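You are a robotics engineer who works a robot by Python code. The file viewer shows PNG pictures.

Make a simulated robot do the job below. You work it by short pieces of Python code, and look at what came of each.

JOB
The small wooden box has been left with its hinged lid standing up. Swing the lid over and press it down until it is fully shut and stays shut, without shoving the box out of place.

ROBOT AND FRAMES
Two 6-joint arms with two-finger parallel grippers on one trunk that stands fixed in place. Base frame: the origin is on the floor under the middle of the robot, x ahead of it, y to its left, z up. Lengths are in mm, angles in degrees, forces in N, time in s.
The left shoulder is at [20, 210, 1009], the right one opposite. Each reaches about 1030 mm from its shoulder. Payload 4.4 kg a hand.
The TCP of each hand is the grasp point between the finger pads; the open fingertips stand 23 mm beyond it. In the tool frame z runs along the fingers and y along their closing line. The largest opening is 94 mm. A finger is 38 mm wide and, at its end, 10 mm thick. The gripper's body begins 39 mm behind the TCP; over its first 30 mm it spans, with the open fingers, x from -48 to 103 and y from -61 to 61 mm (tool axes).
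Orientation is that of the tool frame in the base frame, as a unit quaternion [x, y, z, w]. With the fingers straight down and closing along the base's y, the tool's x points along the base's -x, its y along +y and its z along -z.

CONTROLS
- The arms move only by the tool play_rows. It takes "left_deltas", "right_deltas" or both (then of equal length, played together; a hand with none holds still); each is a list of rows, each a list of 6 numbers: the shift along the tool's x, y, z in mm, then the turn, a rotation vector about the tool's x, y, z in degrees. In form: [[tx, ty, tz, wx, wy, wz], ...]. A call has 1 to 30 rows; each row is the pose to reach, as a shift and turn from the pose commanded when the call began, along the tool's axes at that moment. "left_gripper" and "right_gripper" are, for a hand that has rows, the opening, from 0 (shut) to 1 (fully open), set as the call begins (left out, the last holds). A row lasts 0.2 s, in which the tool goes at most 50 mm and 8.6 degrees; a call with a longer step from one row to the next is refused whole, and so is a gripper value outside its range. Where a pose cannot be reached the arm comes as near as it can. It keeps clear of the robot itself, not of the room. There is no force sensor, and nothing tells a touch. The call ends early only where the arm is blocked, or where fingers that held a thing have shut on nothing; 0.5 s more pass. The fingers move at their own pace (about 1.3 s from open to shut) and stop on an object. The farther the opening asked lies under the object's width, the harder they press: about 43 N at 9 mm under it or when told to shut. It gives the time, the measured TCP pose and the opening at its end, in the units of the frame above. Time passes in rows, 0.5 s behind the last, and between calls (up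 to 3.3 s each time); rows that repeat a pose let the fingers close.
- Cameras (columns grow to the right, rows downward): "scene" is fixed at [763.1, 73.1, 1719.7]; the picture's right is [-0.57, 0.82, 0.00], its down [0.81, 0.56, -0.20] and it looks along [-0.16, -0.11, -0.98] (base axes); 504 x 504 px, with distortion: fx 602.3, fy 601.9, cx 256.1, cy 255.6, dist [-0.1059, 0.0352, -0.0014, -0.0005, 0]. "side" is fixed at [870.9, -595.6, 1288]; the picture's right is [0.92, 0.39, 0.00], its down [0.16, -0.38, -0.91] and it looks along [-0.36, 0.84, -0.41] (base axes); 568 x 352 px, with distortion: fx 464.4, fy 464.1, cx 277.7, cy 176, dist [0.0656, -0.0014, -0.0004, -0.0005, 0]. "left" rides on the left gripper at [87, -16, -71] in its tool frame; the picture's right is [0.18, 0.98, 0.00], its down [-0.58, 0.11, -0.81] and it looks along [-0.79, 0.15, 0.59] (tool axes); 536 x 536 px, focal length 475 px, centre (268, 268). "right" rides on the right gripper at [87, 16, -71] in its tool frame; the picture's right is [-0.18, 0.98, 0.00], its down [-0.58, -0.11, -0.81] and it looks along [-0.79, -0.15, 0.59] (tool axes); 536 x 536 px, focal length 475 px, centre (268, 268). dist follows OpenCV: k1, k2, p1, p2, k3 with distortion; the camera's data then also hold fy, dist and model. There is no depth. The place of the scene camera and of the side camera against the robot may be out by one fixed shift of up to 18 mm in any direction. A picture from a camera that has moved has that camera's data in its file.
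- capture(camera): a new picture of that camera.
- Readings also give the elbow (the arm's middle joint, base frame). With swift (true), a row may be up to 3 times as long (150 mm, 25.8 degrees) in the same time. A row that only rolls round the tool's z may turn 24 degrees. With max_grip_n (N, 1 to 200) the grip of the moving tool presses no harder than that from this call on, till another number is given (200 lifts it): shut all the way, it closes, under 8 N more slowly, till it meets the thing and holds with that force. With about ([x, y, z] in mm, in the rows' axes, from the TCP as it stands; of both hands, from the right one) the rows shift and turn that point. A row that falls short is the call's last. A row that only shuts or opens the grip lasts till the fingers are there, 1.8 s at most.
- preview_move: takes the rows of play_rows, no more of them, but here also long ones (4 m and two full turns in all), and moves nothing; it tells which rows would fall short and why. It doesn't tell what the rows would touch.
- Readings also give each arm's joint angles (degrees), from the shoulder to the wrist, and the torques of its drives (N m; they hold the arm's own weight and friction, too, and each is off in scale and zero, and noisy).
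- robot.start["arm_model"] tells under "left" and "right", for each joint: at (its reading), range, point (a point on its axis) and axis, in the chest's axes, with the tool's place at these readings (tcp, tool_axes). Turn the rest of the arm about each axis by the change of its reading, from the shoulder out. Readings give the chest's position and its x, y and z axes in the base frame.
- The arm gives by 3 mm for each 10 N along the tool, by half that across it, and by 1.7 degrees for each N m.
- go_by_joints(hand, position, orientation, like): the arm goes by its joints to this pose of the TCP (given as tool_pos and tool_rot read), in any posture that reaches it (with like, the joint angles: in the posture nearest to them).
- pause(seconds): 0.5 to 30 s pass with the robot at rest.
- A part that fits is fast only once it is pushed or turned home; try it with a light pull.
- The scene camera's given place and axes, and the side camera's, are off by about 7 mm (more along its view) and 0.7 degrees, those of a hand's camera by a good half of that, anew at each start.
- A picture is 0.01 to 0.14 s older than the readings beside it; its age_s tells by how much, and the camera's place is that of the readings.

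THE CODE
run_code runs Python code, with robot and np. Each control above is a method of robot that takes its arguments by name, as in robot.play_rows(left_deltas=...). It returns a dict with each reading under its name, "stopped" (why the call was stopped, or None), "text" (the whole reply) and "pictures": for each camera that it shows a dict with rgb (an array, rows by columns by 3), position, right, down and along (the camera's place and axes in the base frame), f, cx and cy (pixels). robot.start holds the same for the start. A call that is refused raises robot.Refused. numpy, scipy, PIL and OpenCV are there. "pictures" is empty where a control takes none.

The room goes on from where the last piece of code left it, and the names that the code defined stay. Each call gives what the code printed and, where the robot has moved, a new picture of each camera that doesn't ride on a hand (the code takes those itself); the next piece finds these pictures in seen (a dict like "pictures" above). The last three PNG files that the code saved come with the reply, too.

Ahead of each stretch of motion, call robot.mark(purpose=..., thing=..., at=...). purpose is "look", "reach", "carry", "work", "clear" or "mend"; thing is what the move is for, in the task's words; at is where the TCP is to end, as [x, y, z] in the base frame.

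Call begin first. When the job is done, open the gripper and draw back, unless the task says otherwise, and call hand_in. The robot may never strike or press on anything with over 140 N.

Request:
begin()

```text
The code runs in /workdir/runs/start0.
time: 0.0
left_tool_pos: [599.8, 259.2, 1061.7]
left_tool_rot: [0.001, 1.0, 0.0, -0.001]
left_opening: 94.0
left_joint angles: [-9.6, 25.7, 0.0, 101.8, -23.4, 58.2, 23.0]
left_joint torques: [-8.45, -32.94, -0.82, -11.17, -0.82, 0.06, 0.25]
left_elbow: [257.1, 312.6, 1399.7]
right_tool_pos: [531.7, -220.5, 1147.2]
right_tool_rot: [0.0, 1.0, -0.001, 0.0]
right_opening: 94.1
right_joint angles: [-18.1, 15.8, 0.0, 105.8, -20.8, 66.3, 27.9]
right_joint torques: [-5.98, -13.84, 0.67, -11.63, -1.33, -0.47, 0.17]
right_elbow: [179.3, -315.4, 1438.7]
chest position: [-0.5, -0.9, 1008.9]
chest axes: [[1.0, 0.0, 0.0], [0.0, 1.0, 0.0], [0.0, 0.0, 1.0]]
at 0 s; pictures: scene, side
```

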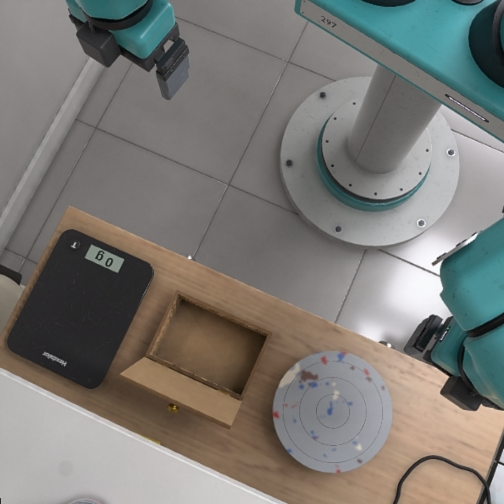

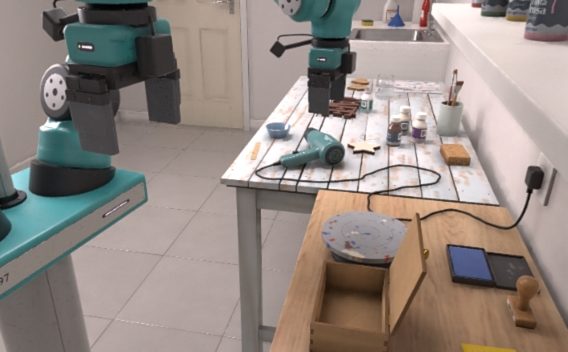

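```python
from PIL import Image
import cv2
S=robot.start
print(S.keys())
print(S['arm_model'])
P=S['pictures']
for k,v in P.items():
    print(k,{a:b for a,b in v.items() if a!='rgb'})
def crop(p,x0,y0,x1,y1,s,name):
    im=Image.fromarray(p['rgb']).crop((x0,y0,x1,y1)).resize(((x1-x0)*s,(y1-y0)*s),Image.BICUBIC); im.save(name)
crop(P['scene'],100,270,300,460,5,'a.png')
crop(P['side'],290,192,470,352,6,'b.png')
r=robot.capture(camera='right'); l=robot.capture(camera='left')
R0=r['pictures']['right'];L0=l['pictures']['left']
Image.fromarray(np.hstack([L0['rgb'],R0['rgb']])).save('c.png')
```

```text
dict_keys(['stopped', 'text', 'time', 'left_tool_pos', 'left_tool_rot', 'left_opening', 'left_joint angles', 'left_joint torques', 'left_elbow', 'right_tool_pos', 'right_tool_rot', 'right_opening', 'right_joint angles', 'right_joint torques', 'right_elbow', 'chest position', 'chest axes', 'pictures', 'arm_model'])
{'left': {'at': [-9.58, 25.69, 0.0, 101.79, -23.43, 58.24, 23.03], 'range': [[-129.0, 129.0], [-84.0, 118.0], [0.0, 0.0], [2.0, 147.0], [-164.0, 164.0], [-115.0, 115.0], [-172.0, 172.0]], 'point': [[20.0, 148.4, -167.7], [20.0, 209.6, 0.0], [80.0, 243.5, 122.2], [256.3, 310.5, 392.8], [373.7, 278.3, 362.4], [598.4, 259.5, 229.8], [598.4, 259.5, 159.8]], 'axis': [[0.0, 0.3429, 0.9394], [0.1665, 0.9263, -0.3381], [0.0, 0.0, 0.0], [0.1665, 0.9263, -0.3381], [-0.7824, 0.3328, 0.5264], [0.3914, 0.9202, -0.0001], [0.0, 0.0001, 1.0]], 'slides': [False, False, False, False, False, False, False], 'tcp': [598.4, 259.5, 52.8], 'tool_axes': [[-1.0, 0.0002, 0.0], [0.0002, 1.0, -0.0001], [0.0, -0.0001, -1.0]]}, 'right': {'at': [-18.08, 15.82, 0.0, 105.81, -20.85, 66.3, 27.87], 'range': [[-129.0, 129.0], [-84.0, 118.0], [0.0, 0.0], [2.0, 147.0], [-164.0, 164.0], [-115.0, 115.0], [-172.0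, 172.0]], 'point': [[20.0, -148.4, -167.7], [20.0, -209.6, 0.0], [56.3, -244.7, 130.9], [178.7, -311.4, 429.9], [295.0, -266.3, 417.3], [531.9, -220.9, 316.1], [531.9, -220.9, 246.1]], 'axis': [[0.0, 0.3429, -0.9394], [-0.3104, 0.893, 0.326], [0.0, 0.0, 0.0], [-0.3104, 0.893, 0.326], [0.8094, 0.4281, -0.402], [-0.4675, 0.884, 0.0001], [0.0, 0.0001, -1.0]], 'slides': [False, False, False, False, False, False, False], 'tcp': [531.9, -220.9, 139.1], 'tool_axes': [[-1.0, 0.0, 0.0], [0.0, 1.0, 0.0001], [0.0, 0.0001, -1.0]]}}
scene {'position': array([ 763.1,   73.1, 1719.7]), 'right': array([-0.5675,  0.8234,  0.    ]), 'down': array([ 0.8069,  0.5561, -0.1993]), 'along': array([-0.1641, -0.1131, -0.9799]), 'f': 602.3, 'cx': 256.1, 'cy': 255.6, 'fy': 601.9, 'dist': array([-0.1059,  0.0352, -0.0014, -0.0005,  0.    ]), 'model': 'radial', 'age_s': 0.036}
right {'position': array([ 445.5, -205.2, 1221.6]), 'right': array([0.1858, 0.9826, 0.0011]), 'down': array([ 0.5814, -0.1109,  0.806 ]), 'along': array([ 0.7921, -0.1491, -0.5919]), 'f': 475.1, 'cx': 268.0, 'cy': 268.0, 'age_s': 0.023}
left {'position': array([ 513. ,  242.2, 1132.5]), 'right': array([-1.843e-01,  9.828e-01, -5.000e-04]), 'down': array([0.5824, 0.1095, 0.8056]), 'along': array([ 0.7918,  0.1482, -0.5926]), 'f': 475.1, 'cx': 268.0, 'cy': 268.0, 'age_s': 0.043}
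side {'position': array([ 870.9, -595.6, 1288. ]), 'right': array([0.9208, 0.3901, 0.    ]), 'down': array([ 0.1603, -0.3783, -0.9117]), 'along': array([-0.3557,  0.8394, -0.4109]), 'f': 464.4, 'cx': 277.7, 'cy': 176.0, 'fy': 464.1, 'dist': array([ 0.0656, -0.0014, -0.0004, -0.0005,  0.    ]), 'model': 'radial', 'age_s': 0.036}
at 0 s; pictures: a.png, b.png, c.png
```

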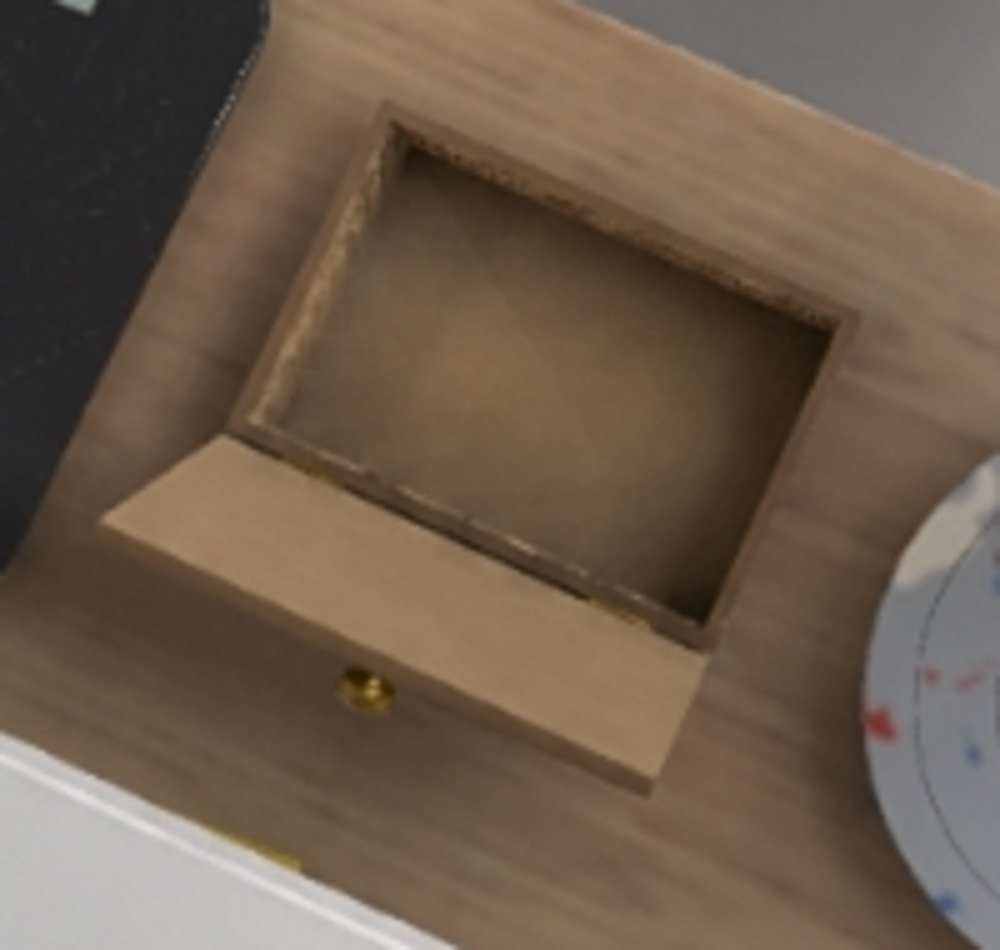

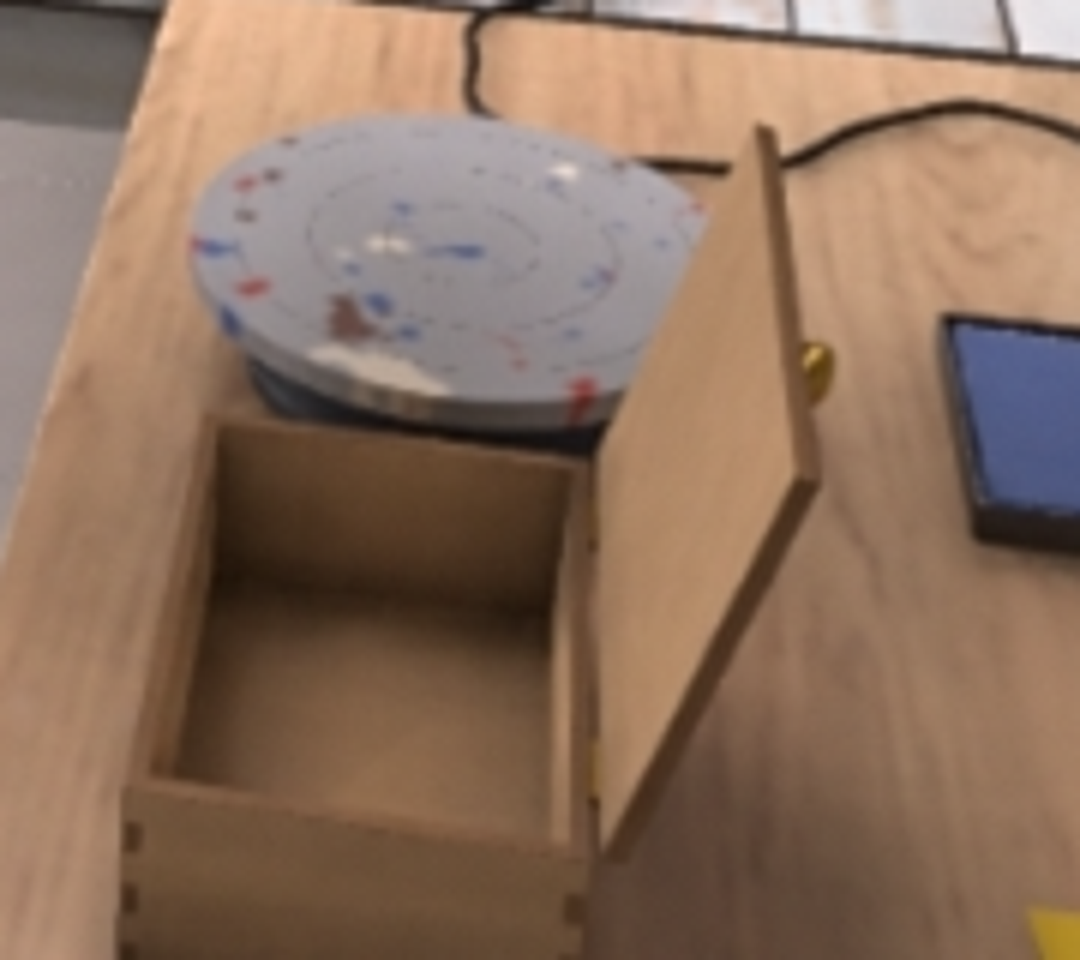

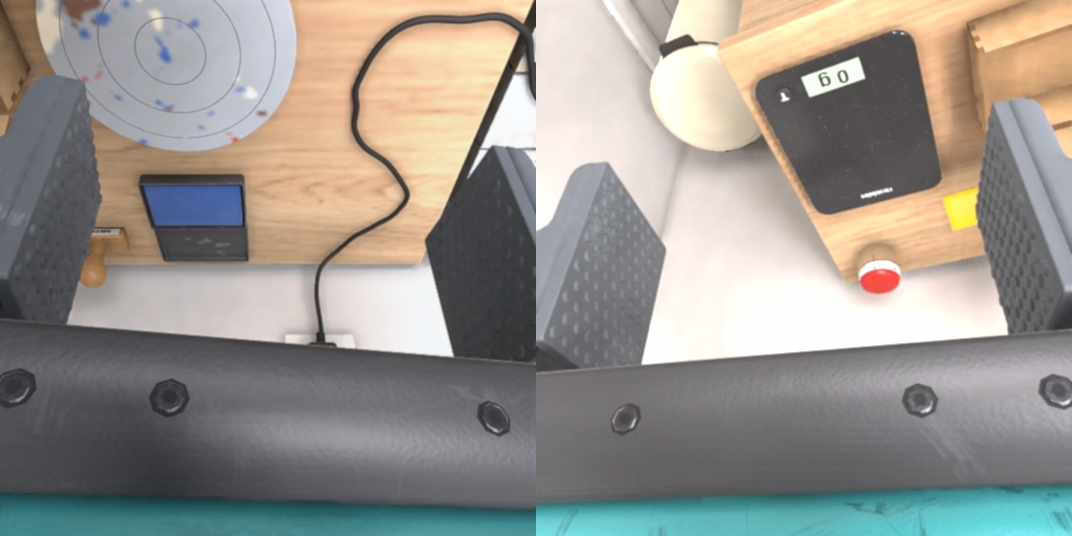

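```python
def ray(p,u,v):
    K=np.array([[p['f'],0,p['cx']],[0,p.get('fy',p['f']),p['cy']],[0,0,1.]])
    d=np.array(p.get('dist',np.zeros(5)),float)
    x,y=cv2.undistortPoints(np.array([[[u,v]]],float),K,d)[0,0]
    r=p['right']*x+p['down']*y+p['along']; return np.array(p['position'],float),r/np.linalg.norm(r)
def proj(p,X):
    X=np.atleast_2d(X)-p['position']
    c=np.stack([X@p['right'],X@p['down'],X@p['along']],1)
    K=np.array([[p['f'],0,p['cx']],[0,p.get('fy',p['f']),p['cy']],[0,0,1.]])
    return cv2.projectPoints(c,np.zeros(3),np.zeros(3),K,np.array(p.get('dist',np.zeros(5)),float))[0][:,0]
def tri(*rs):
    A=np.zeros((3,3));b=np.zeros(3)
    for o,d in rs:
        M=np.eye(3)-np.outer(d,d);A+=M;b+=M@o
    X=np.linalg.solve(A,b)
    return X,[round(float(np.linalg.norm(np.cross(X-o,d))),1) for o,d in rs]
def onz(r,z):
    o,d=r;return o+d*(z-o[2])/d[2]
sc=lambda u,v:ray(P['scene'],100+u/5-.5,270+v/5-.5)
sd=lambda u,v:ray(P['side'],290+u/6-.5,192+v/6-.5)
pts={'FR':((386,102),(124,787)),'FL':((860,314),(203,417)),'BR':((229,428),(585,857)),'BL':((717,647),(592,458)),
'LRi':((102,520),(797,477)),'LLi':((654,781),(757,125)),'LLo':((648,797),(774,127)),'knob':((365,690),(817,372)),'LRb':((222,436),(607,855))}
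T={}
np.set_printoptions(precision=1,suppress=True)
for k,(a,b) in pts.items():
    T[k],e=tri(sc(*a),sd(*b));print(k,T[k],e)
for z in (850,1100,1200,1250,1300):
    print(z,onz(ray(P['scene'],0,368),z),onz(ray(P['scene'],282,503),z))
crop(P['side'],284,0,568,352,3,'a.png')
crop(P['side'],0,0,284,250,4,'b.png')
crop(R0,380,0,536,200,5,'c.png')
```

```text
FR [717.8 -99.8 826.6] [6.7, 6.7]
FL [688.9  52.8 825.5] [7.1, 7.1]
BR [822.3 -80.2 827.7] [7.2, 7.2]
BL [793.7  74.  827.7] [5.8, 5.8]
LRi [853.6 -74.1 937. ] [5.6, 5.6]
LLi [825.2  79.9 937.1] [6.3, 6.3]
LLo [829.4  81.  936.9] [6.3, 6.3]
knob [851.6   4.7 914.2] [6.1, 6.1]
LRb [826.1 -80.  829.7] [6.3, 6.3]
850 [ 965.6 -238.4  850. ] [885.1 200.8 850. ]
1100 [ 907.4 -148.9 1100. ] [ 850.1  164.1 1100. ]
1200 [ 884.1 -113.1 1200. ] [ 836.   149.4 1200. ]
1250 [ 872.4  -95.2 1250. ] [ 829.   142.1 1250. ]
1300 [ 860.8  -77.2 1300. ] [ 822.   134.7 1300. ]
at 0 s; pictures: a.png, b.png, c.png
```

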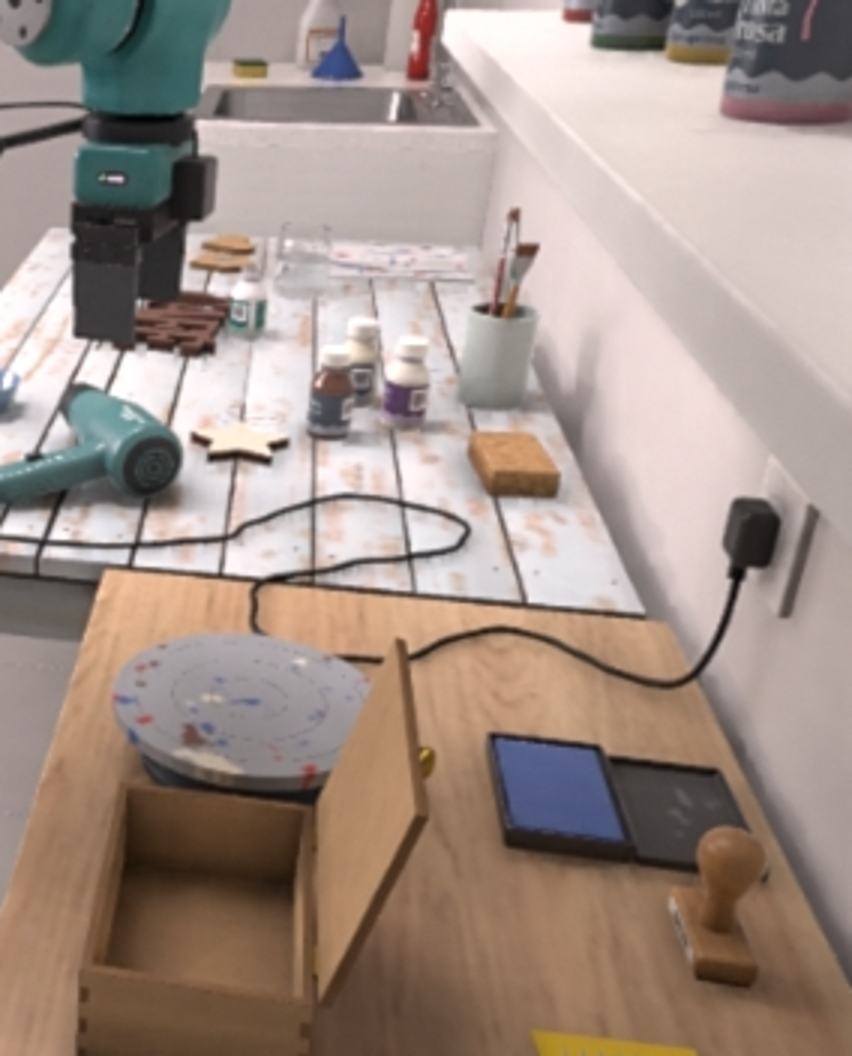

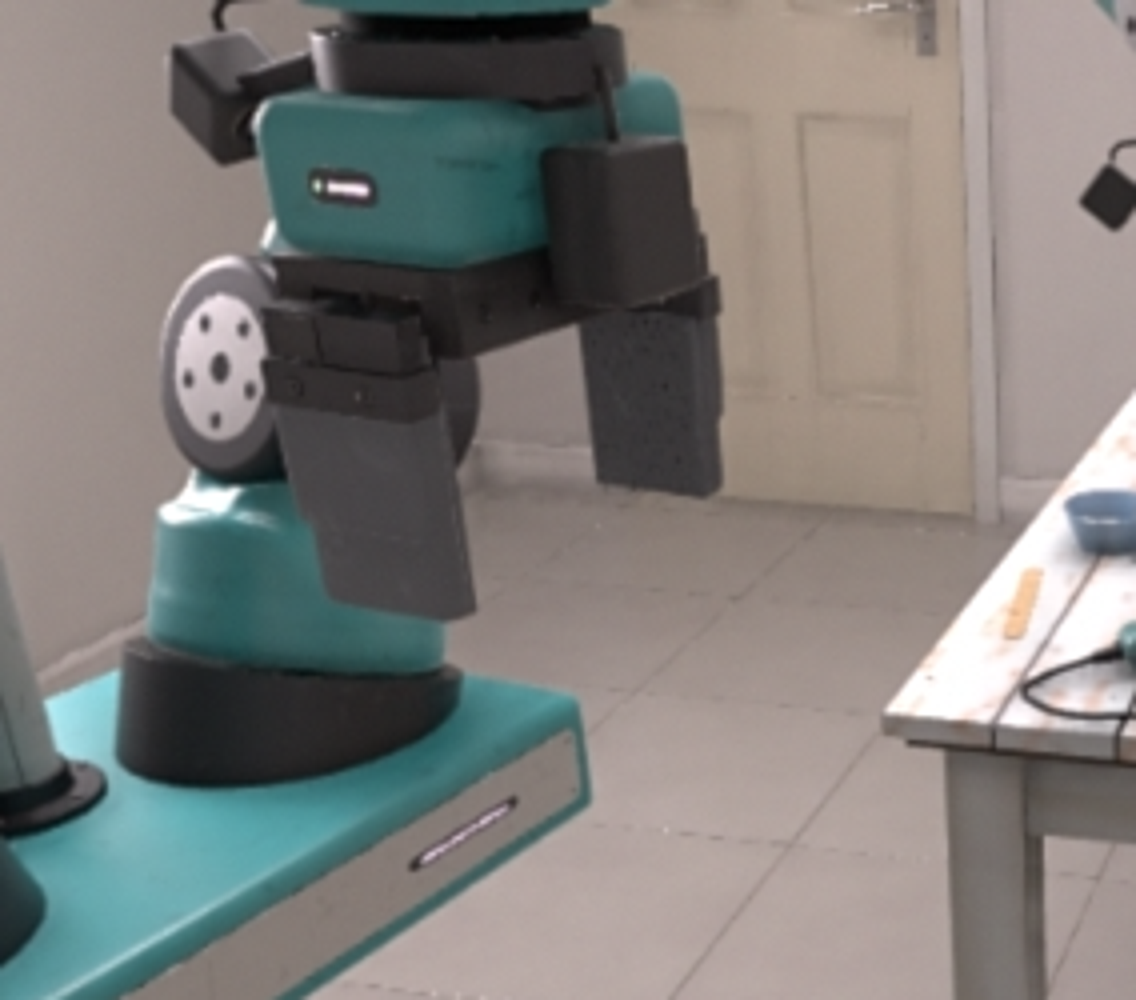

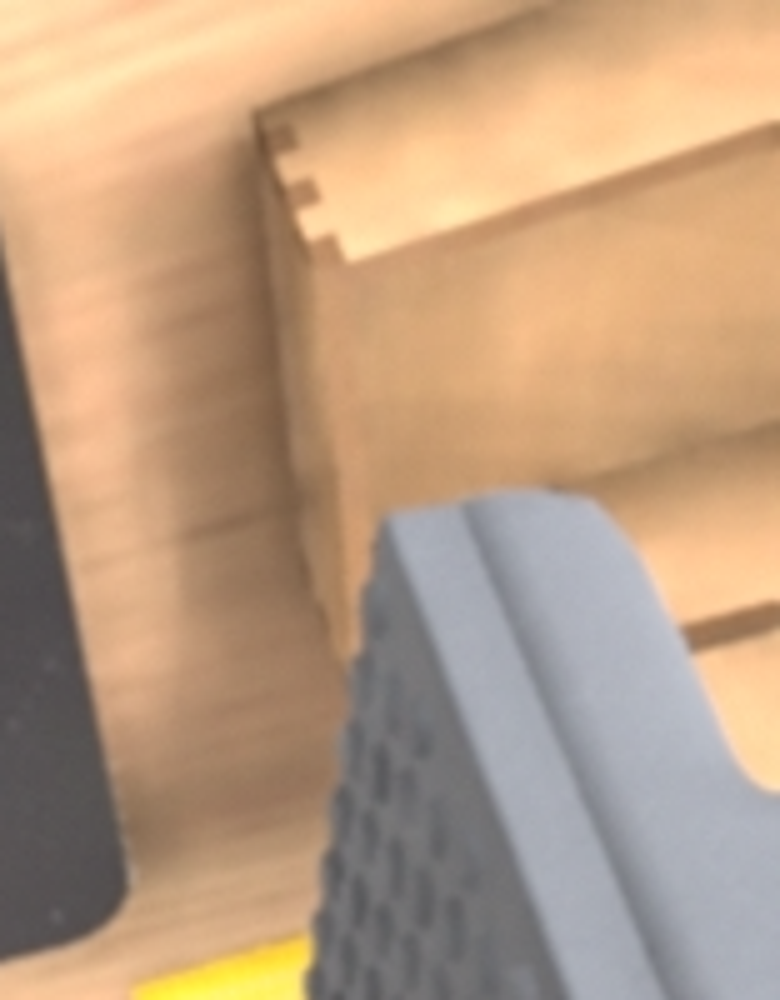

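```python
crop(R0,160,0,460,300,4,'a.png')
crop(L0,0,0,300,300,4,'b.png')
crop(P['scene'],0,190,200,400,5,'c.png')
```

```text
at 0 s; pictures: a.png, b.png, c.png
```

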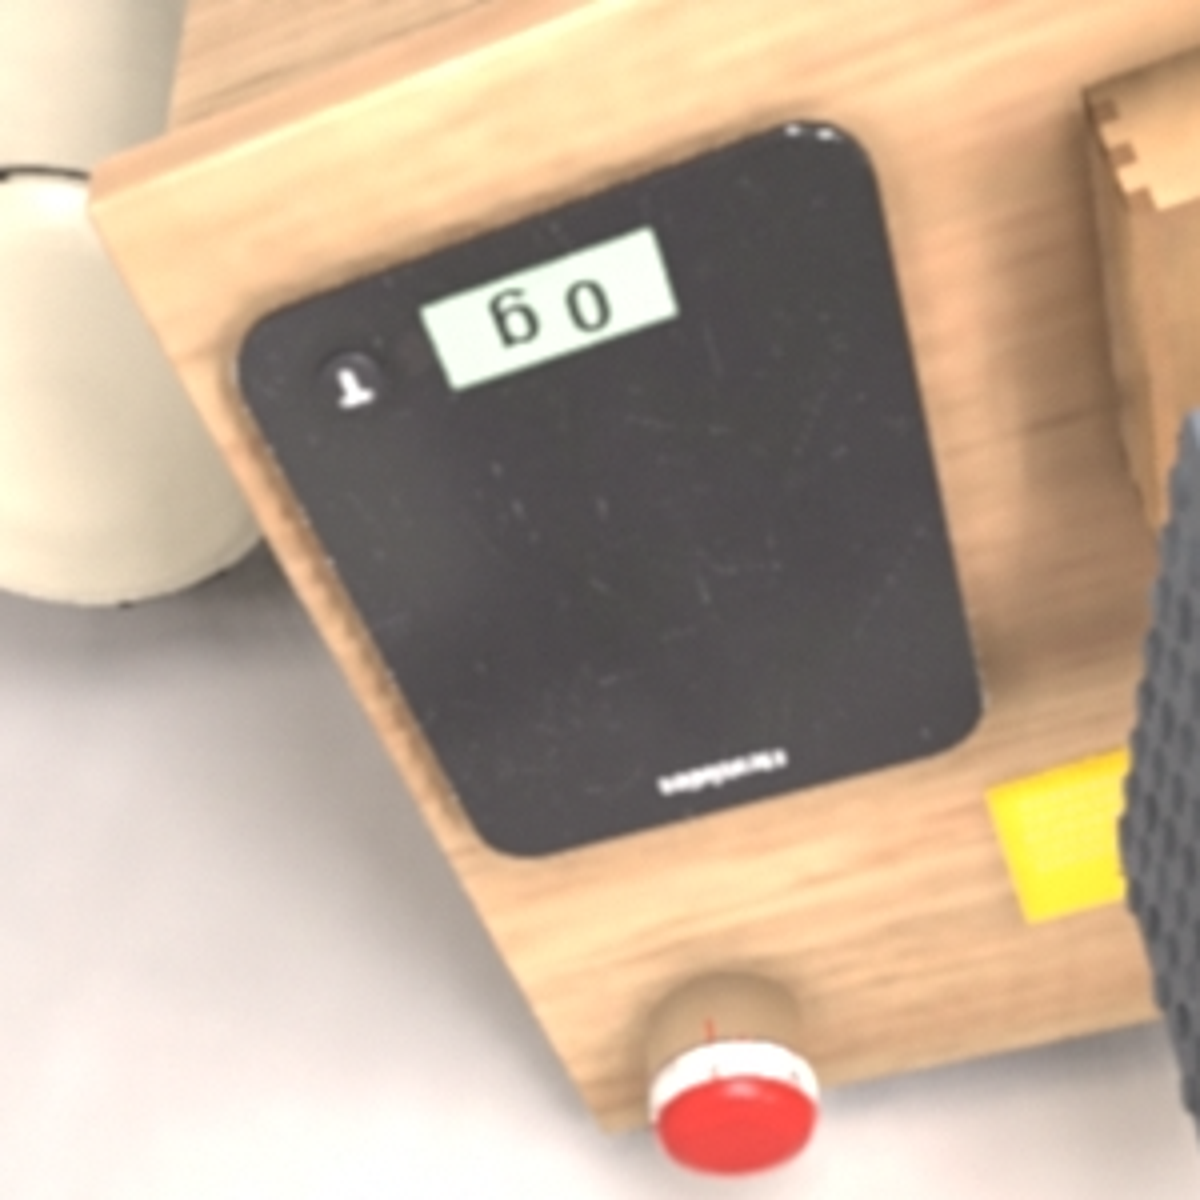

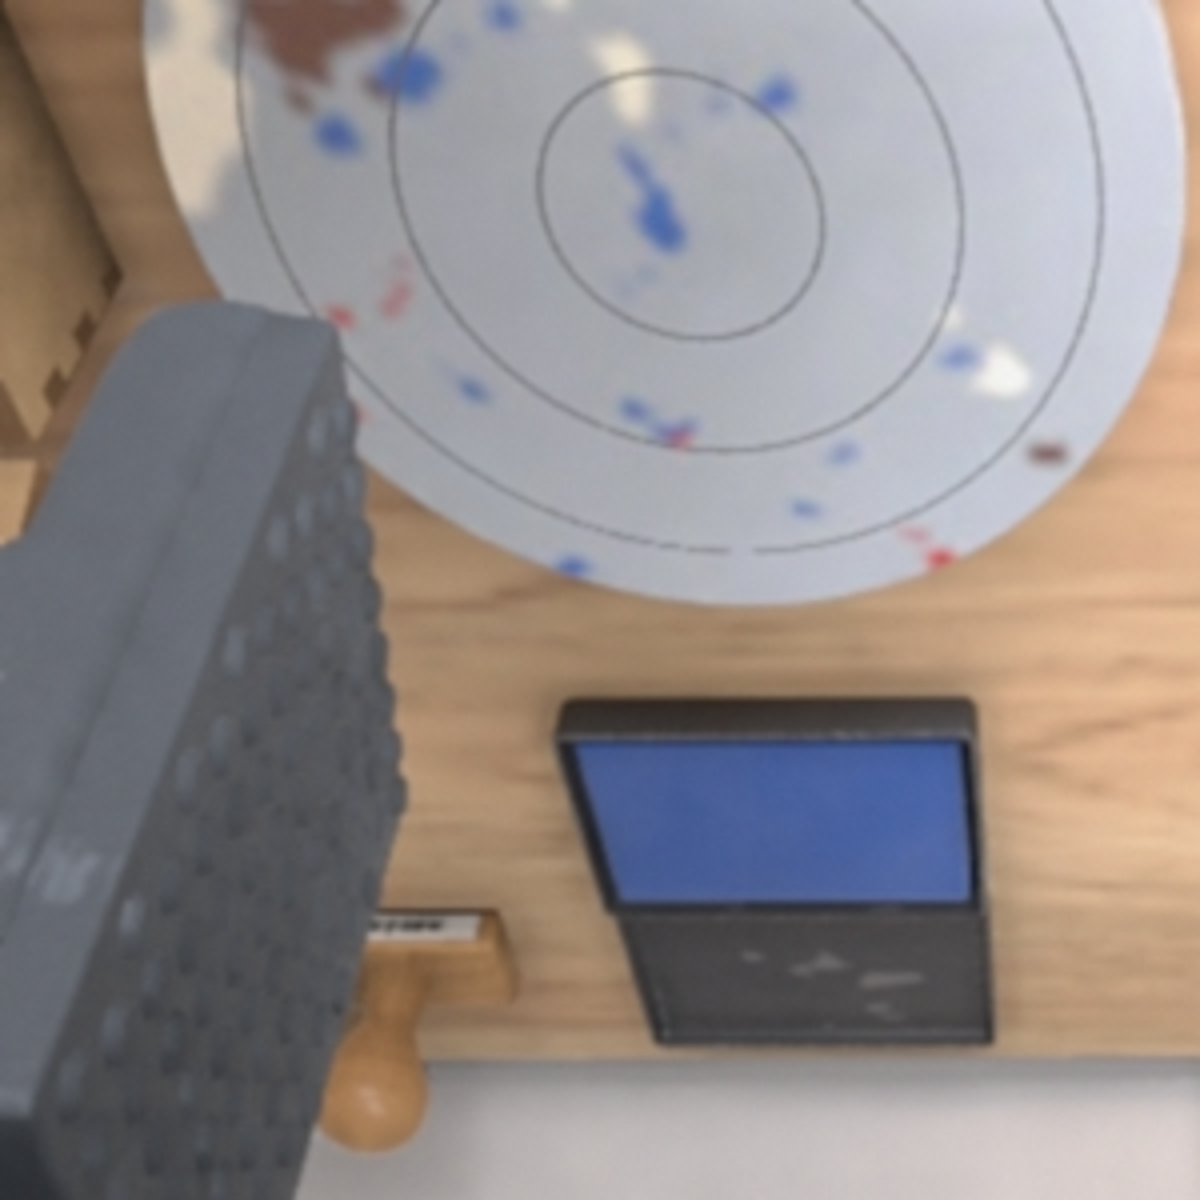

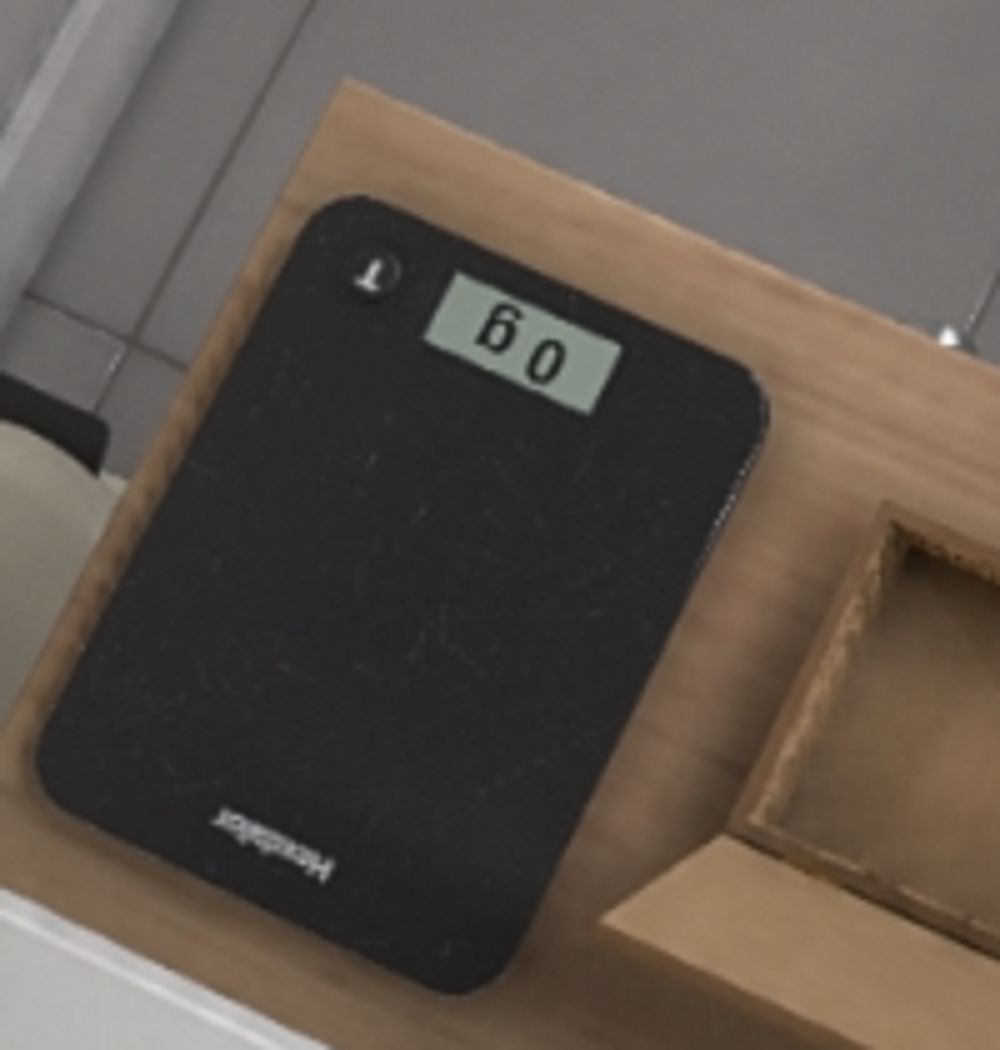

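```python
crop(P['scene'],260,335,410,485,7,'a.png')
crop(P['scene'],60,0,210,120,7,'b.png')
crop(P['side'],280,40,380,130,10,'c.png')
```

```text
at 0 s; pictures: a.png, b.png, c.png
```

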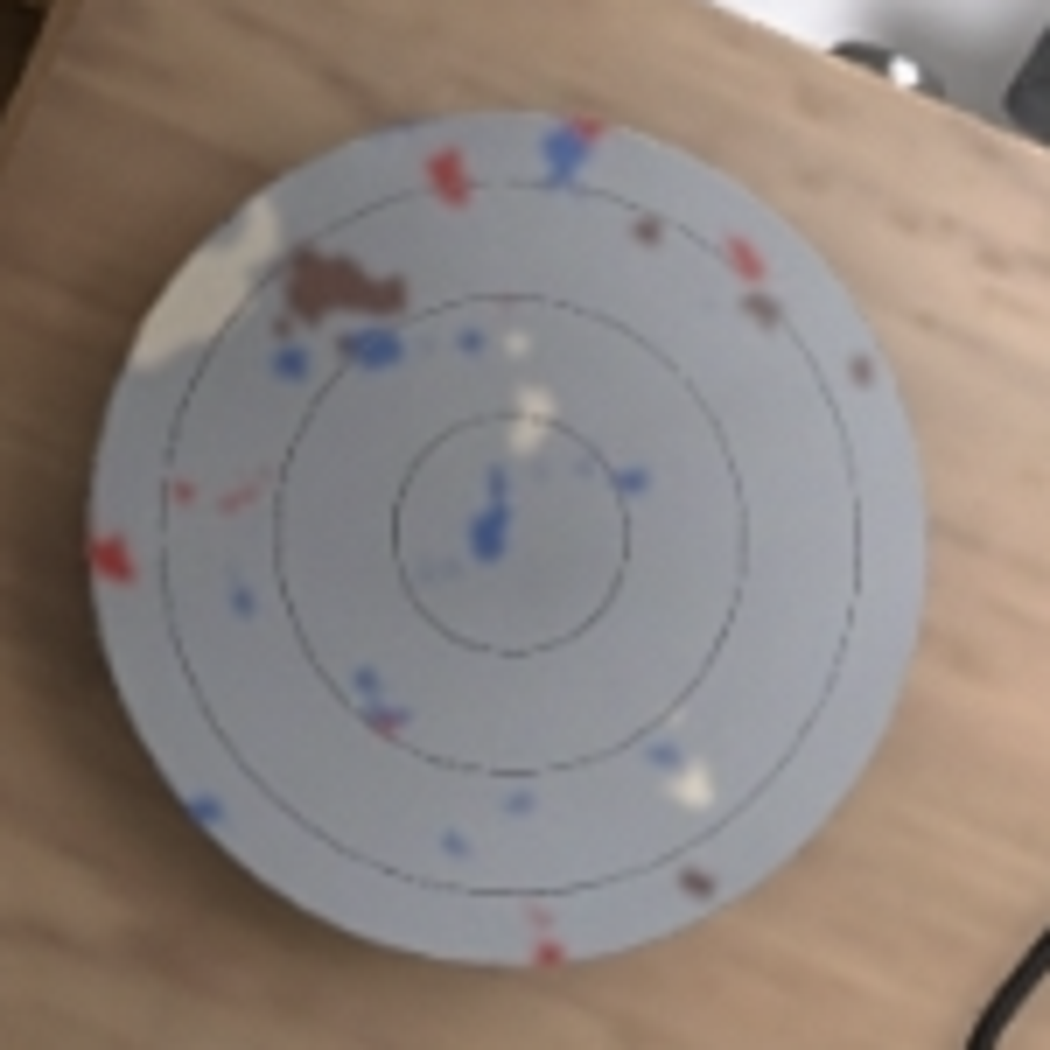

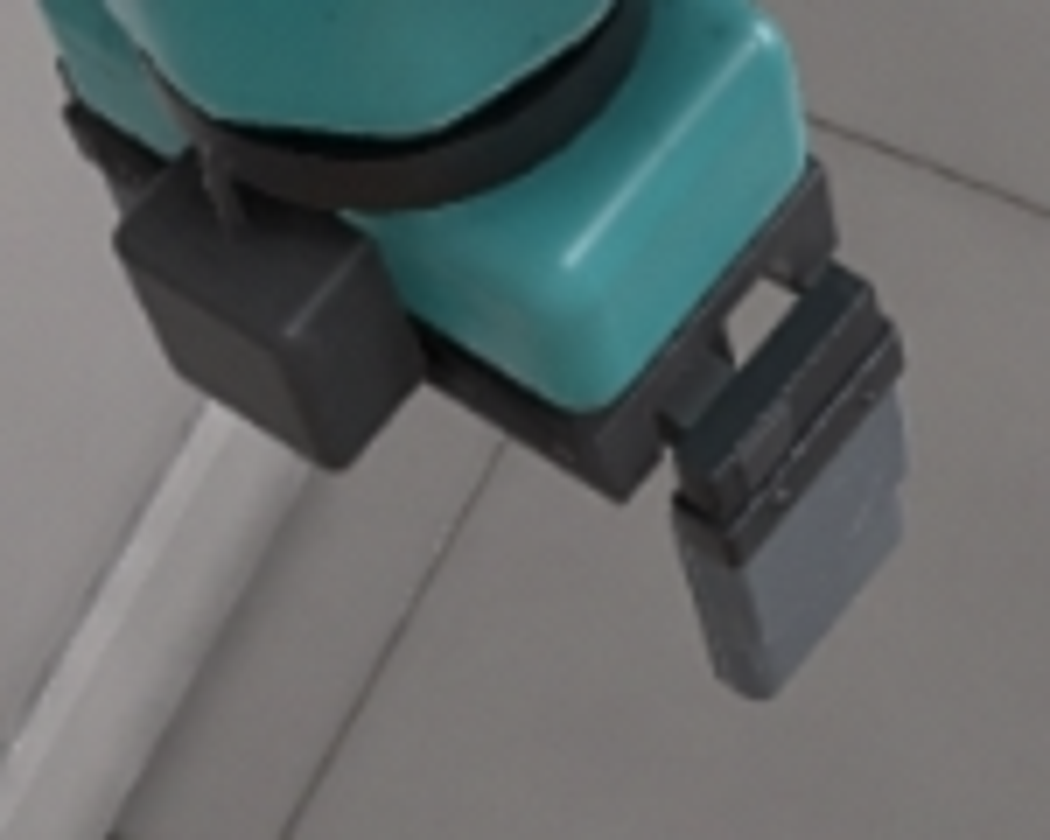

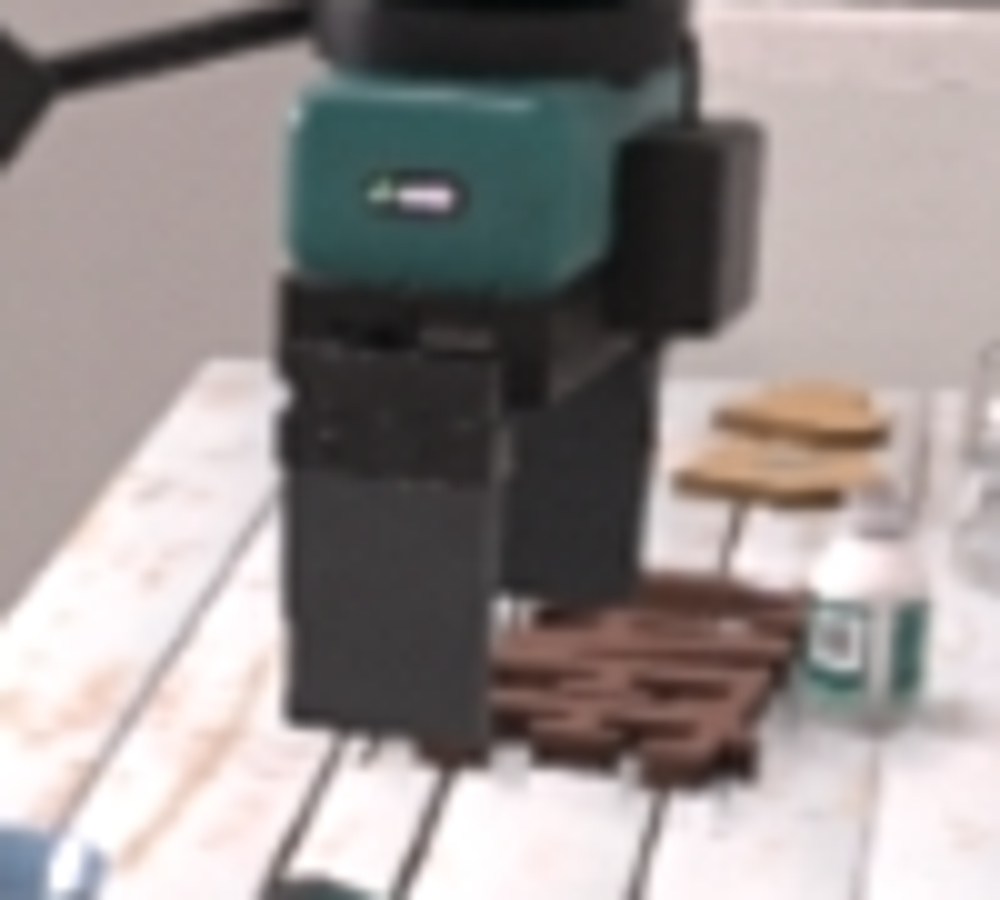

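```python
from scipy.spatial.transform import Rotation as Rot
from scipy.optimize import least_squares
def px(x0,y0,s): return lambda u,v:(x0+u/s-.5,y0+v/s-.5)
scB=px(100,270,5);sdB=px(290,192,6);rA=px(160,0,4);lA=px(0,0,4);scS=px(0,190,5);scT=px(260,335,7);scF=px(60,0,7);sdL=px(280,40,10);sdR=px(0,0,4);rB=px(380,0,5);sd3=px(284,0,3)
obs={}
for k,(a,b) in pts.items(): obs[k]={'scene':scB(*a),'side':sdB(*b)}
obs['FR']['right']=rB(314,268)
obs['BL']['left']=lA(37,443)
obs['d1']={'scene':scS(457,272),'right':rA(420,308)}
obs['d2']={'scene':scS(622,347),'right':rA(651,227)}
obs['d3']={'scene':scS(589,415),'right':rA(679,314)}
obs['d4']={'scene':scS(423,339),'right':rA(455,391)}
obs['logo']={'scene':scS(274,845),'right':rA(722,772)}
obs['tc']={'scene':scS(347,78),'right':rA(88,208)}
obs['t1']={'scene':scT(290,362),'left':lA(337,134),'side':sdB(406,332)}
obs['t2']={'scene':scT(378,348),'left':lA(411,76),'side':sdB(378,302)}
obs['t3']={'scene':scT(632,481),'left':lA(777,94),'side':sdB(402,209)}
obs['t4']={'scene':scT(692,787),'left':lA(1002,372),'side':sdB(565,171)}
obs['t5']={'scene':scT(548,954),'left':lA(940,557),'side':sdB(698,208)}
obs['t6']={'scene':scT(243,601),'left':lA(471,389),'side':sdB(572,334)}
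obs['t7']={'scene':scT(696,883),'left':lA(1048,453)}
obs['t8']={'scene':scT(206,809),'left':lA(573,567)}
obs['i1']={'left':lA(577,743),'side':sd3(509,820)}
obs['i2']={'left':lA(958,742),'side':sd3(494,740)}
obs['i3']={'left':lA(971,901),'side':sd3(592,749)}
obs['i4']={'left':lA(622,901),'side':sd3(625,836)}
def pose(r,h): return np.array(r[h+'_tool_pos'],float),Rot.from_quat(r[h+'_tool_rot'])
pr,Rr=pose(S,'right');pl,Rl=pose(S,'left')
known=[('side',sdR(470,620),pr+Rr.apply([-19,-56,23])),('side',sdR(326,598),pr+Rr.apply([19,-56,23])),
('side',sdR(598,484),pr+Rr.apply([19,47,23])),('side',sdR(708,497),pr+Rr.apply([-19,47,23])),
('side',sdL(287,722),pl+Rl.apply([19,-56,23])),('side',sdL(478,742),pl+Rl.apply([-19,-56,23])),
('scene',scF(765,702),pr+Rr.apply([-19,56,23])),('scene',scF(902,535),pr+Rr.apply([19,56,23]))]
C0={'scene':P['scene'],'side':P['side'],'left':L0,'right':R0}
names=list(C0);keys=list(obs)
def adj(p,d):
    q=dict(p);R=Rot.from_rotvec(np.radians(d[3:]))
    q['position']=p['position']+d[:3]
    for a in('right','down','along'):q[a]=R.apply(p[a])
    return q
X0=np.array([tri(*[ray(C0[c],*uv) for c,uv in obs[k].items()])[0] for k in keys])
def cams(x): return {n:adj(C0[n],x[6*i:6*i+6]) for i,n in enumerate(names)}
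def res(x):
    C=cams(x);X=x[24:].reshape(-1,3);r=[]
    for k,Xk in zip(keys,X):
        for c,uv in obs[k].items(): r+=list((proj(C[c],Xk)[0]-uv)/0.6)
    for c,uv,Xk in known: r+=list((proj(C[c],Xk)[0]-uv)/1.3)
    r+=list(x[:24]/np.array([10,10,10,.5,.5,.5]*2+[2.5,2.5,2.5,.3,.3,.3]*2))
    D=dict(zip(keys,X))
    for grp in (['FR','FL','BR','BL'],['t%d'%i for i in range(1,9)],['d1','d2','d3','d4','logo'],['i1','i2','i3','i4']):
        z=np.array([D[k][2] for k in grp]); r+=list((z-z.mean())/0.5)
    return np.array(r)
sol=least_squares(res,np.r_[np.zeros(24),X0.ravel()],loss='soft_l1')
print(sol.cost);print(sol.x[:24].reshape(4,6))
C=cams(sol.x);D=dict(zip(keys,sol.x[24:].reshape(-1,3)))
cov=np.linalg.inv(sol.jac.T@sol.jac);sg=np.sqrt(np.diag(cov))[24:].reshape(-1,3)
for k,s in zip(keys,sg):print(k,D[k],s,{c:proj(C[c],D[k])[0]-uv for c,uv in obs[k].items()})
for c,uv,Xk in known: print(c,proj(C[c],Xk)[0]-uv)
# shelf front edge
o,d1=ray(C['scene'],*scS(0,888));_,d2=ray(C['scene'],282,503);n=np.cross(d1,d2)
for uv in [sd3(446,22),sd3(600,168),sd3(852,400)]:
    oo,dd=ray(C['side'],*uv);t=(o-oo)@n/(dd@n);print('shelf',oo+t*dd)
```

```text
17.745501864731494
[[-12.2   7.3   7.    0.2   1.1   0.2]
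 [-14.7  -3.7   1.6  -0.1   0.1  -0.1]
 [  1.2  -0.4  -0.6   0.2  -0.1  -0.2]
 [ -4.4   0.7   0.4   0.    0.1   0.2]]
FR [693.9 -92.3 815.7] [2.1 1.7 2.5] {'scene': array([-0.6, -0.4]), 'side': array([0.4, 0.1]), 'right': array([ 0.2, -0.2])}
FL [664.   64.  815.6] [1.9 2.1 2.6] {'scene': array([-0.1, -0.2]), 'side': array([ 0.2, -0.4])}
BR [800.4 -71.5 815.7] [2.3 1.9 2.5] {'scene': array([ 0.1, -0.4]), 'side': array([ 0.4, -0. ])}
BL [771.1  85.8 815.8] [2.2 2.3 2.6] {'scene': array([-0.4,  0.8]), 'side': array([-0.8,  0.1]), 'left': array([ 0.1, -0.1])}
LRi [833.6 -65.6 928. ] [2.2 1.8 2.2] {'scene': array([-0.1,  0.2]), 'side': array([-0.2, -0. ])}
LLi [804.6  91.2 928.5] [2.  2.2 2.3] {'scene': array([ 0. , -0.1]), 'side': array([0.1, 0. ])}
LLo [808.8  92.3 928.3] [2.  2.2 2.3] {'scene': array([ 0. , -0.1]), 'side': array([0.1, 0. ])}
knob [831.3  14.7 904.7] [2.1 2.  2.3] {'scene': array([-0.1,  0.1]), 'side': array([-0.1, -0. ])}
LRb [804.3 -71.3 817.5] [2.3 1.9 2.7] {'scene': array([-0.1,  0.2]), 'side': array([-0.2, -0. ])}
d1 [ 710.5 -257.6  777.5] [2.5 2.  3.6] {'scene': array([ 0.2, -0.1]), 'right': array([-0. ,  0.2])}
d2 [ 699.5 -197.8  777.6] [2.4 1.8 3.6] {'scene': array([0.3, 0.1]), 'right': array([-0.2,  0.1])}
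d3 [ 723.9 -193.   777.7] [2.5 1.9 3.6] {'scene': array([0.1, 0.3]), 'right': array([-0.2, -0.1])}
d4 [ 735.3 -253.   777.7] [2.6 2.  3.6] {'scene': array([-0.1,  0.3]), 'right': array([-0.1, -0.2])}
logo [ 890.2 -192.   777.5] [3.3 2.1 3.6] {'scene': array([ 0. , -0.3]), 'right': array([0.1, 0.3])}
tc [ 678.8 -337.2  759.1] [2.8 2.6 5. ] {'scene': array([-0.2, -0.1]), 'right': array([ 0.1, -0.1])}
t1 [704.7 147.1 804.4] [1.9 2.4 2.7] {'scene': array([ 0.2, -0. ]), 'left': array([-0.1, -0. ]), 'side': array([0.2, 0.2])}
t2 [692.  160.8 804.4] [1.9 2.4 2.7] {'scene': array([-0.1,  0.2]), 'left': array([ 0. , -0.1]), 'side': array([0.1, 0.1])}
t3 [684.1 222.  804.2] [1.9 2.7 2.7] {'scene': array([0.1, 0. ]), 'left': array([-0.1,  0.1]), 'side': array([-0.1, -0.1])}
t4 [730.3 268.  804.3] [2.1 3.  2.7] {'scene': array([ 0.2, -0.2]), 'left': array([-0. ,  0.2]), 'side': array([-0.1,  0.2])}
t5 [776.4 261.6 804.2] [2.2 3.1 2.7] {'scene': array([ 0.1, -0.1]), 'left': array([-0.1,  0.1]), 'side': array([ 0. , -0.1])}
t6 [752.4 166.5 804.4] [2.1 2.6 2.7] {'scene': array([-0.1, -0.2]), 'left': array([0.1, 0. ]), 'side': array([0., 0.])}
t7 [746.7 279.8 804.3] [2.2 3.1 2.7] {'scene': array([0.2, 0. ]), 'left': array([-0.1,  0. ])}
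t8 [792.8 184.8 804.4] [2.3 2.7 2.7] {'scene': array([-0. ,  0.1]), 'left': array([-0. , -0.1])}
i1 [876.8 178.9 772.6] [2.7 3.1 3.2] {'left': array([ 0.2, -0.4]), 'side': array([0.3, 0.6])}
i2 [860.3 275.4 771.9] [2.7 3.5 3.3] {'left': array([-0.2,  0.2]), 'side': array([-0.1, -1.1])}
i3 [920.6 287.2 772.1] [3.  3.8 3.3] {'left': array([-0.1, -0.1]), 'side': array([ 0.2, -0.5])}
i4 [939.1 189.7 772.2] [3.1 3.4 3.3] {'left': array([0.1, 0.4]), 'side': array([-0.6,  0.6])}
side [-2.9 -0.1]
side [ 1.6 -0.2]
side [-0.5 -0.5]
side [-0.4  0.2]
side [0.1 0.3]
side [0.4 0.6]
scene [-0.3  1.2]
scene [ 0.8 -0.7]
shelf [ 743.6  541.9 1201.1]
shelf [ 859.6  -95.1 1207.4]
shelf [ 902.8 -332.  1210. ]
at 0 s; pictures: none, as the robot has not moved
```

```python
v=(D['FL']-D['FR'])+(D['BL']-D['BR'])+(D['LLi']-D['LRi']);v[2]=0;v/=np.linalg.norm(v)
u=np.array([v[1],-v[0],0]);ez=np.array([0,0,1.]);B=np.stack([u,v,ez])
O=(D['BR']+D['BL'])/2
print('yaw',np.degrees(np.arctan2(u[1],u[0])),O)
for k in pts: print(k,B@(D[k]-O))
s1=np.array([859.6,-95.1,1207.4]);print('shelf',B@(s1-O))
for uv in [sd3(447,48),sd3(600,232),sd3(852,535)]:
    oo,dd=ray(C['side'],*uv);t=(s1-oo)@u/(dd@u);print('shelf low',oo+t*dd)
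from PIL import ImageDraw
ims=[]
for cam in('side','scene'):
    im=Image.fromarray(P[cam]['rgb']);im=im.resize((im.width*2,im.height*2),Image.BICUBIC);dr=ImageDraw.Draw(im)
    for h in('left','right'):
        for i in (3,4,5,6):
            X=np.array(S['arm_model'][h]['point'][i])+S['chest position']
            q=proj(C[cam],X)[0]*2;dep=(X-C[cam]['position'])@C[cam]['along'];rr=2*C[cam]['f']*(50 if i==5 else 3)/dep
            if dep>0 and np.abs(q).max()<3000: dr.ellipse([q[0]-rr,q[1]-rr,q[0]+rr,q[1]+rr],outline='red')
    im.save(cam+'_o.png')
```

```text
yaw 10.603870116134914 [785.7   7.1 815.8]
FR [-108.6  -80.8   -0. ]
FL [-109.2   78.3   -0.2]
BR [ -0.1 -80.   -0.1]
BL [ 0.1 80.   0.1]
LRi [ 33.6 -80.3 112.3]
LLi [ 34.   79.2 112.8]
LLo [ 38.4  79.4 112.5]
knob [46.1 -0.9 89. ]
LRb [  3.9 -80.5   1.8]
shelf [  53.8 -114.1  391.6]
shelf low [ 753.6  470.9 1189.9]
shelf low [ 863.  -113.2 1190.9]
shelf low [ 906.  -343.1 1190.2]
at 0 s; pictures: side_o.png, scene_o.png
```

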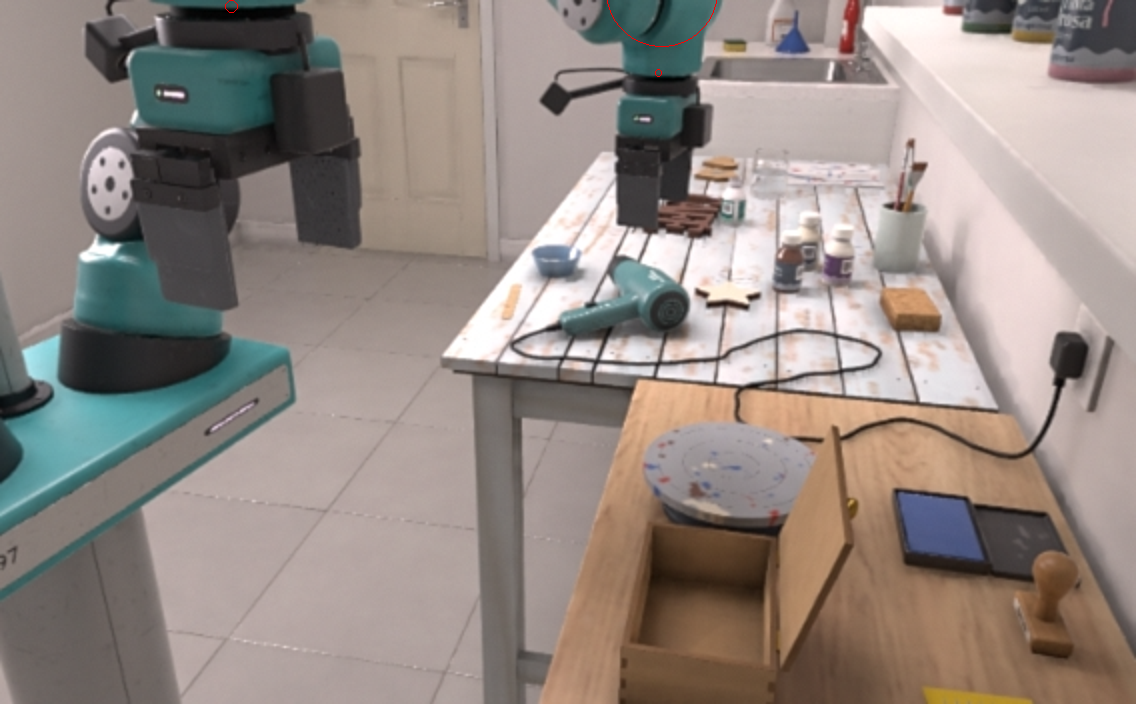

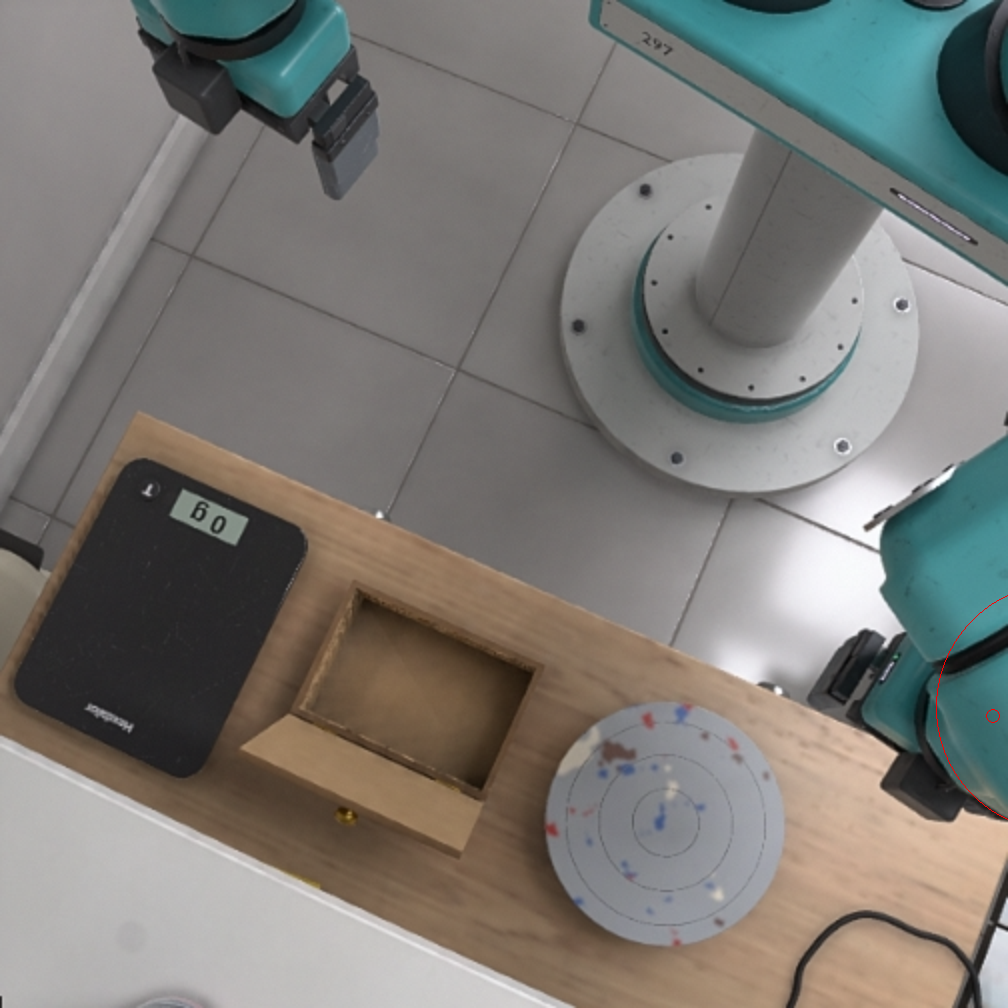

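```python
E_t=np.array([19,0,23.])
def Rt(t):
    t=np.radians(t);z=np.sin(t)*u-np.cos(t)*ez;x=-np.cos(t)*u-np.sin(t)*ez
    return Rot.from_matrix(np.stack([x,v,z],1))
def PE(e,t):
    R=Rt(t);return O+B.T@np.array(e,float)-R.apply(E_t),R
cmd=(pr.copy(),Rr)
def rows(path,c=None):
    p0,R0_=c or cmd
    return [list(map(float,np.r_[R0_.inv().apply(p-p0),np.degrees((R0_.inv()*R).as_rotvec())])) for p,R in path]
def line(a,b,n):
    out=[]
    for i in range(1,n+1):
        s=i/n;s=s*s*(3-2*s)
        out.append((a[0]+(b[0]-a[0])*s,a[1]*Rot.from_rotvec((a[1].inv()*b[1]).as_rotvec()*s)))
    return out
def shelf_gap(pp):
    w=B@(pp[0]+pp[1].apply([0,0,-177])-O)
    return np.hypot(max(54-w[0],0),max(374-w[2],0))-50
pre=PE([22,0,134],26)
app=line(cmd,pre,14)
chk=[pre,PE([50,0,122],24),PE([54,0,94],20),PE([0,0,97],18),PE([-94,0,5],12)]
print([round(shelf_gap(p)) for p in app+chk]);print(pre[0])
print(robot.preview_move(right_deltas=rows(app+chk))['text'])
```

```text
[292, 282, 267, 248, 225, 201, 175, 149, 124, 102, 85, 73, 67, 65, 65, 42, 49, 77, 191]
[814.2  12.5 978.8]
every row is in reach
at 0 s; pictures: scene, side
```

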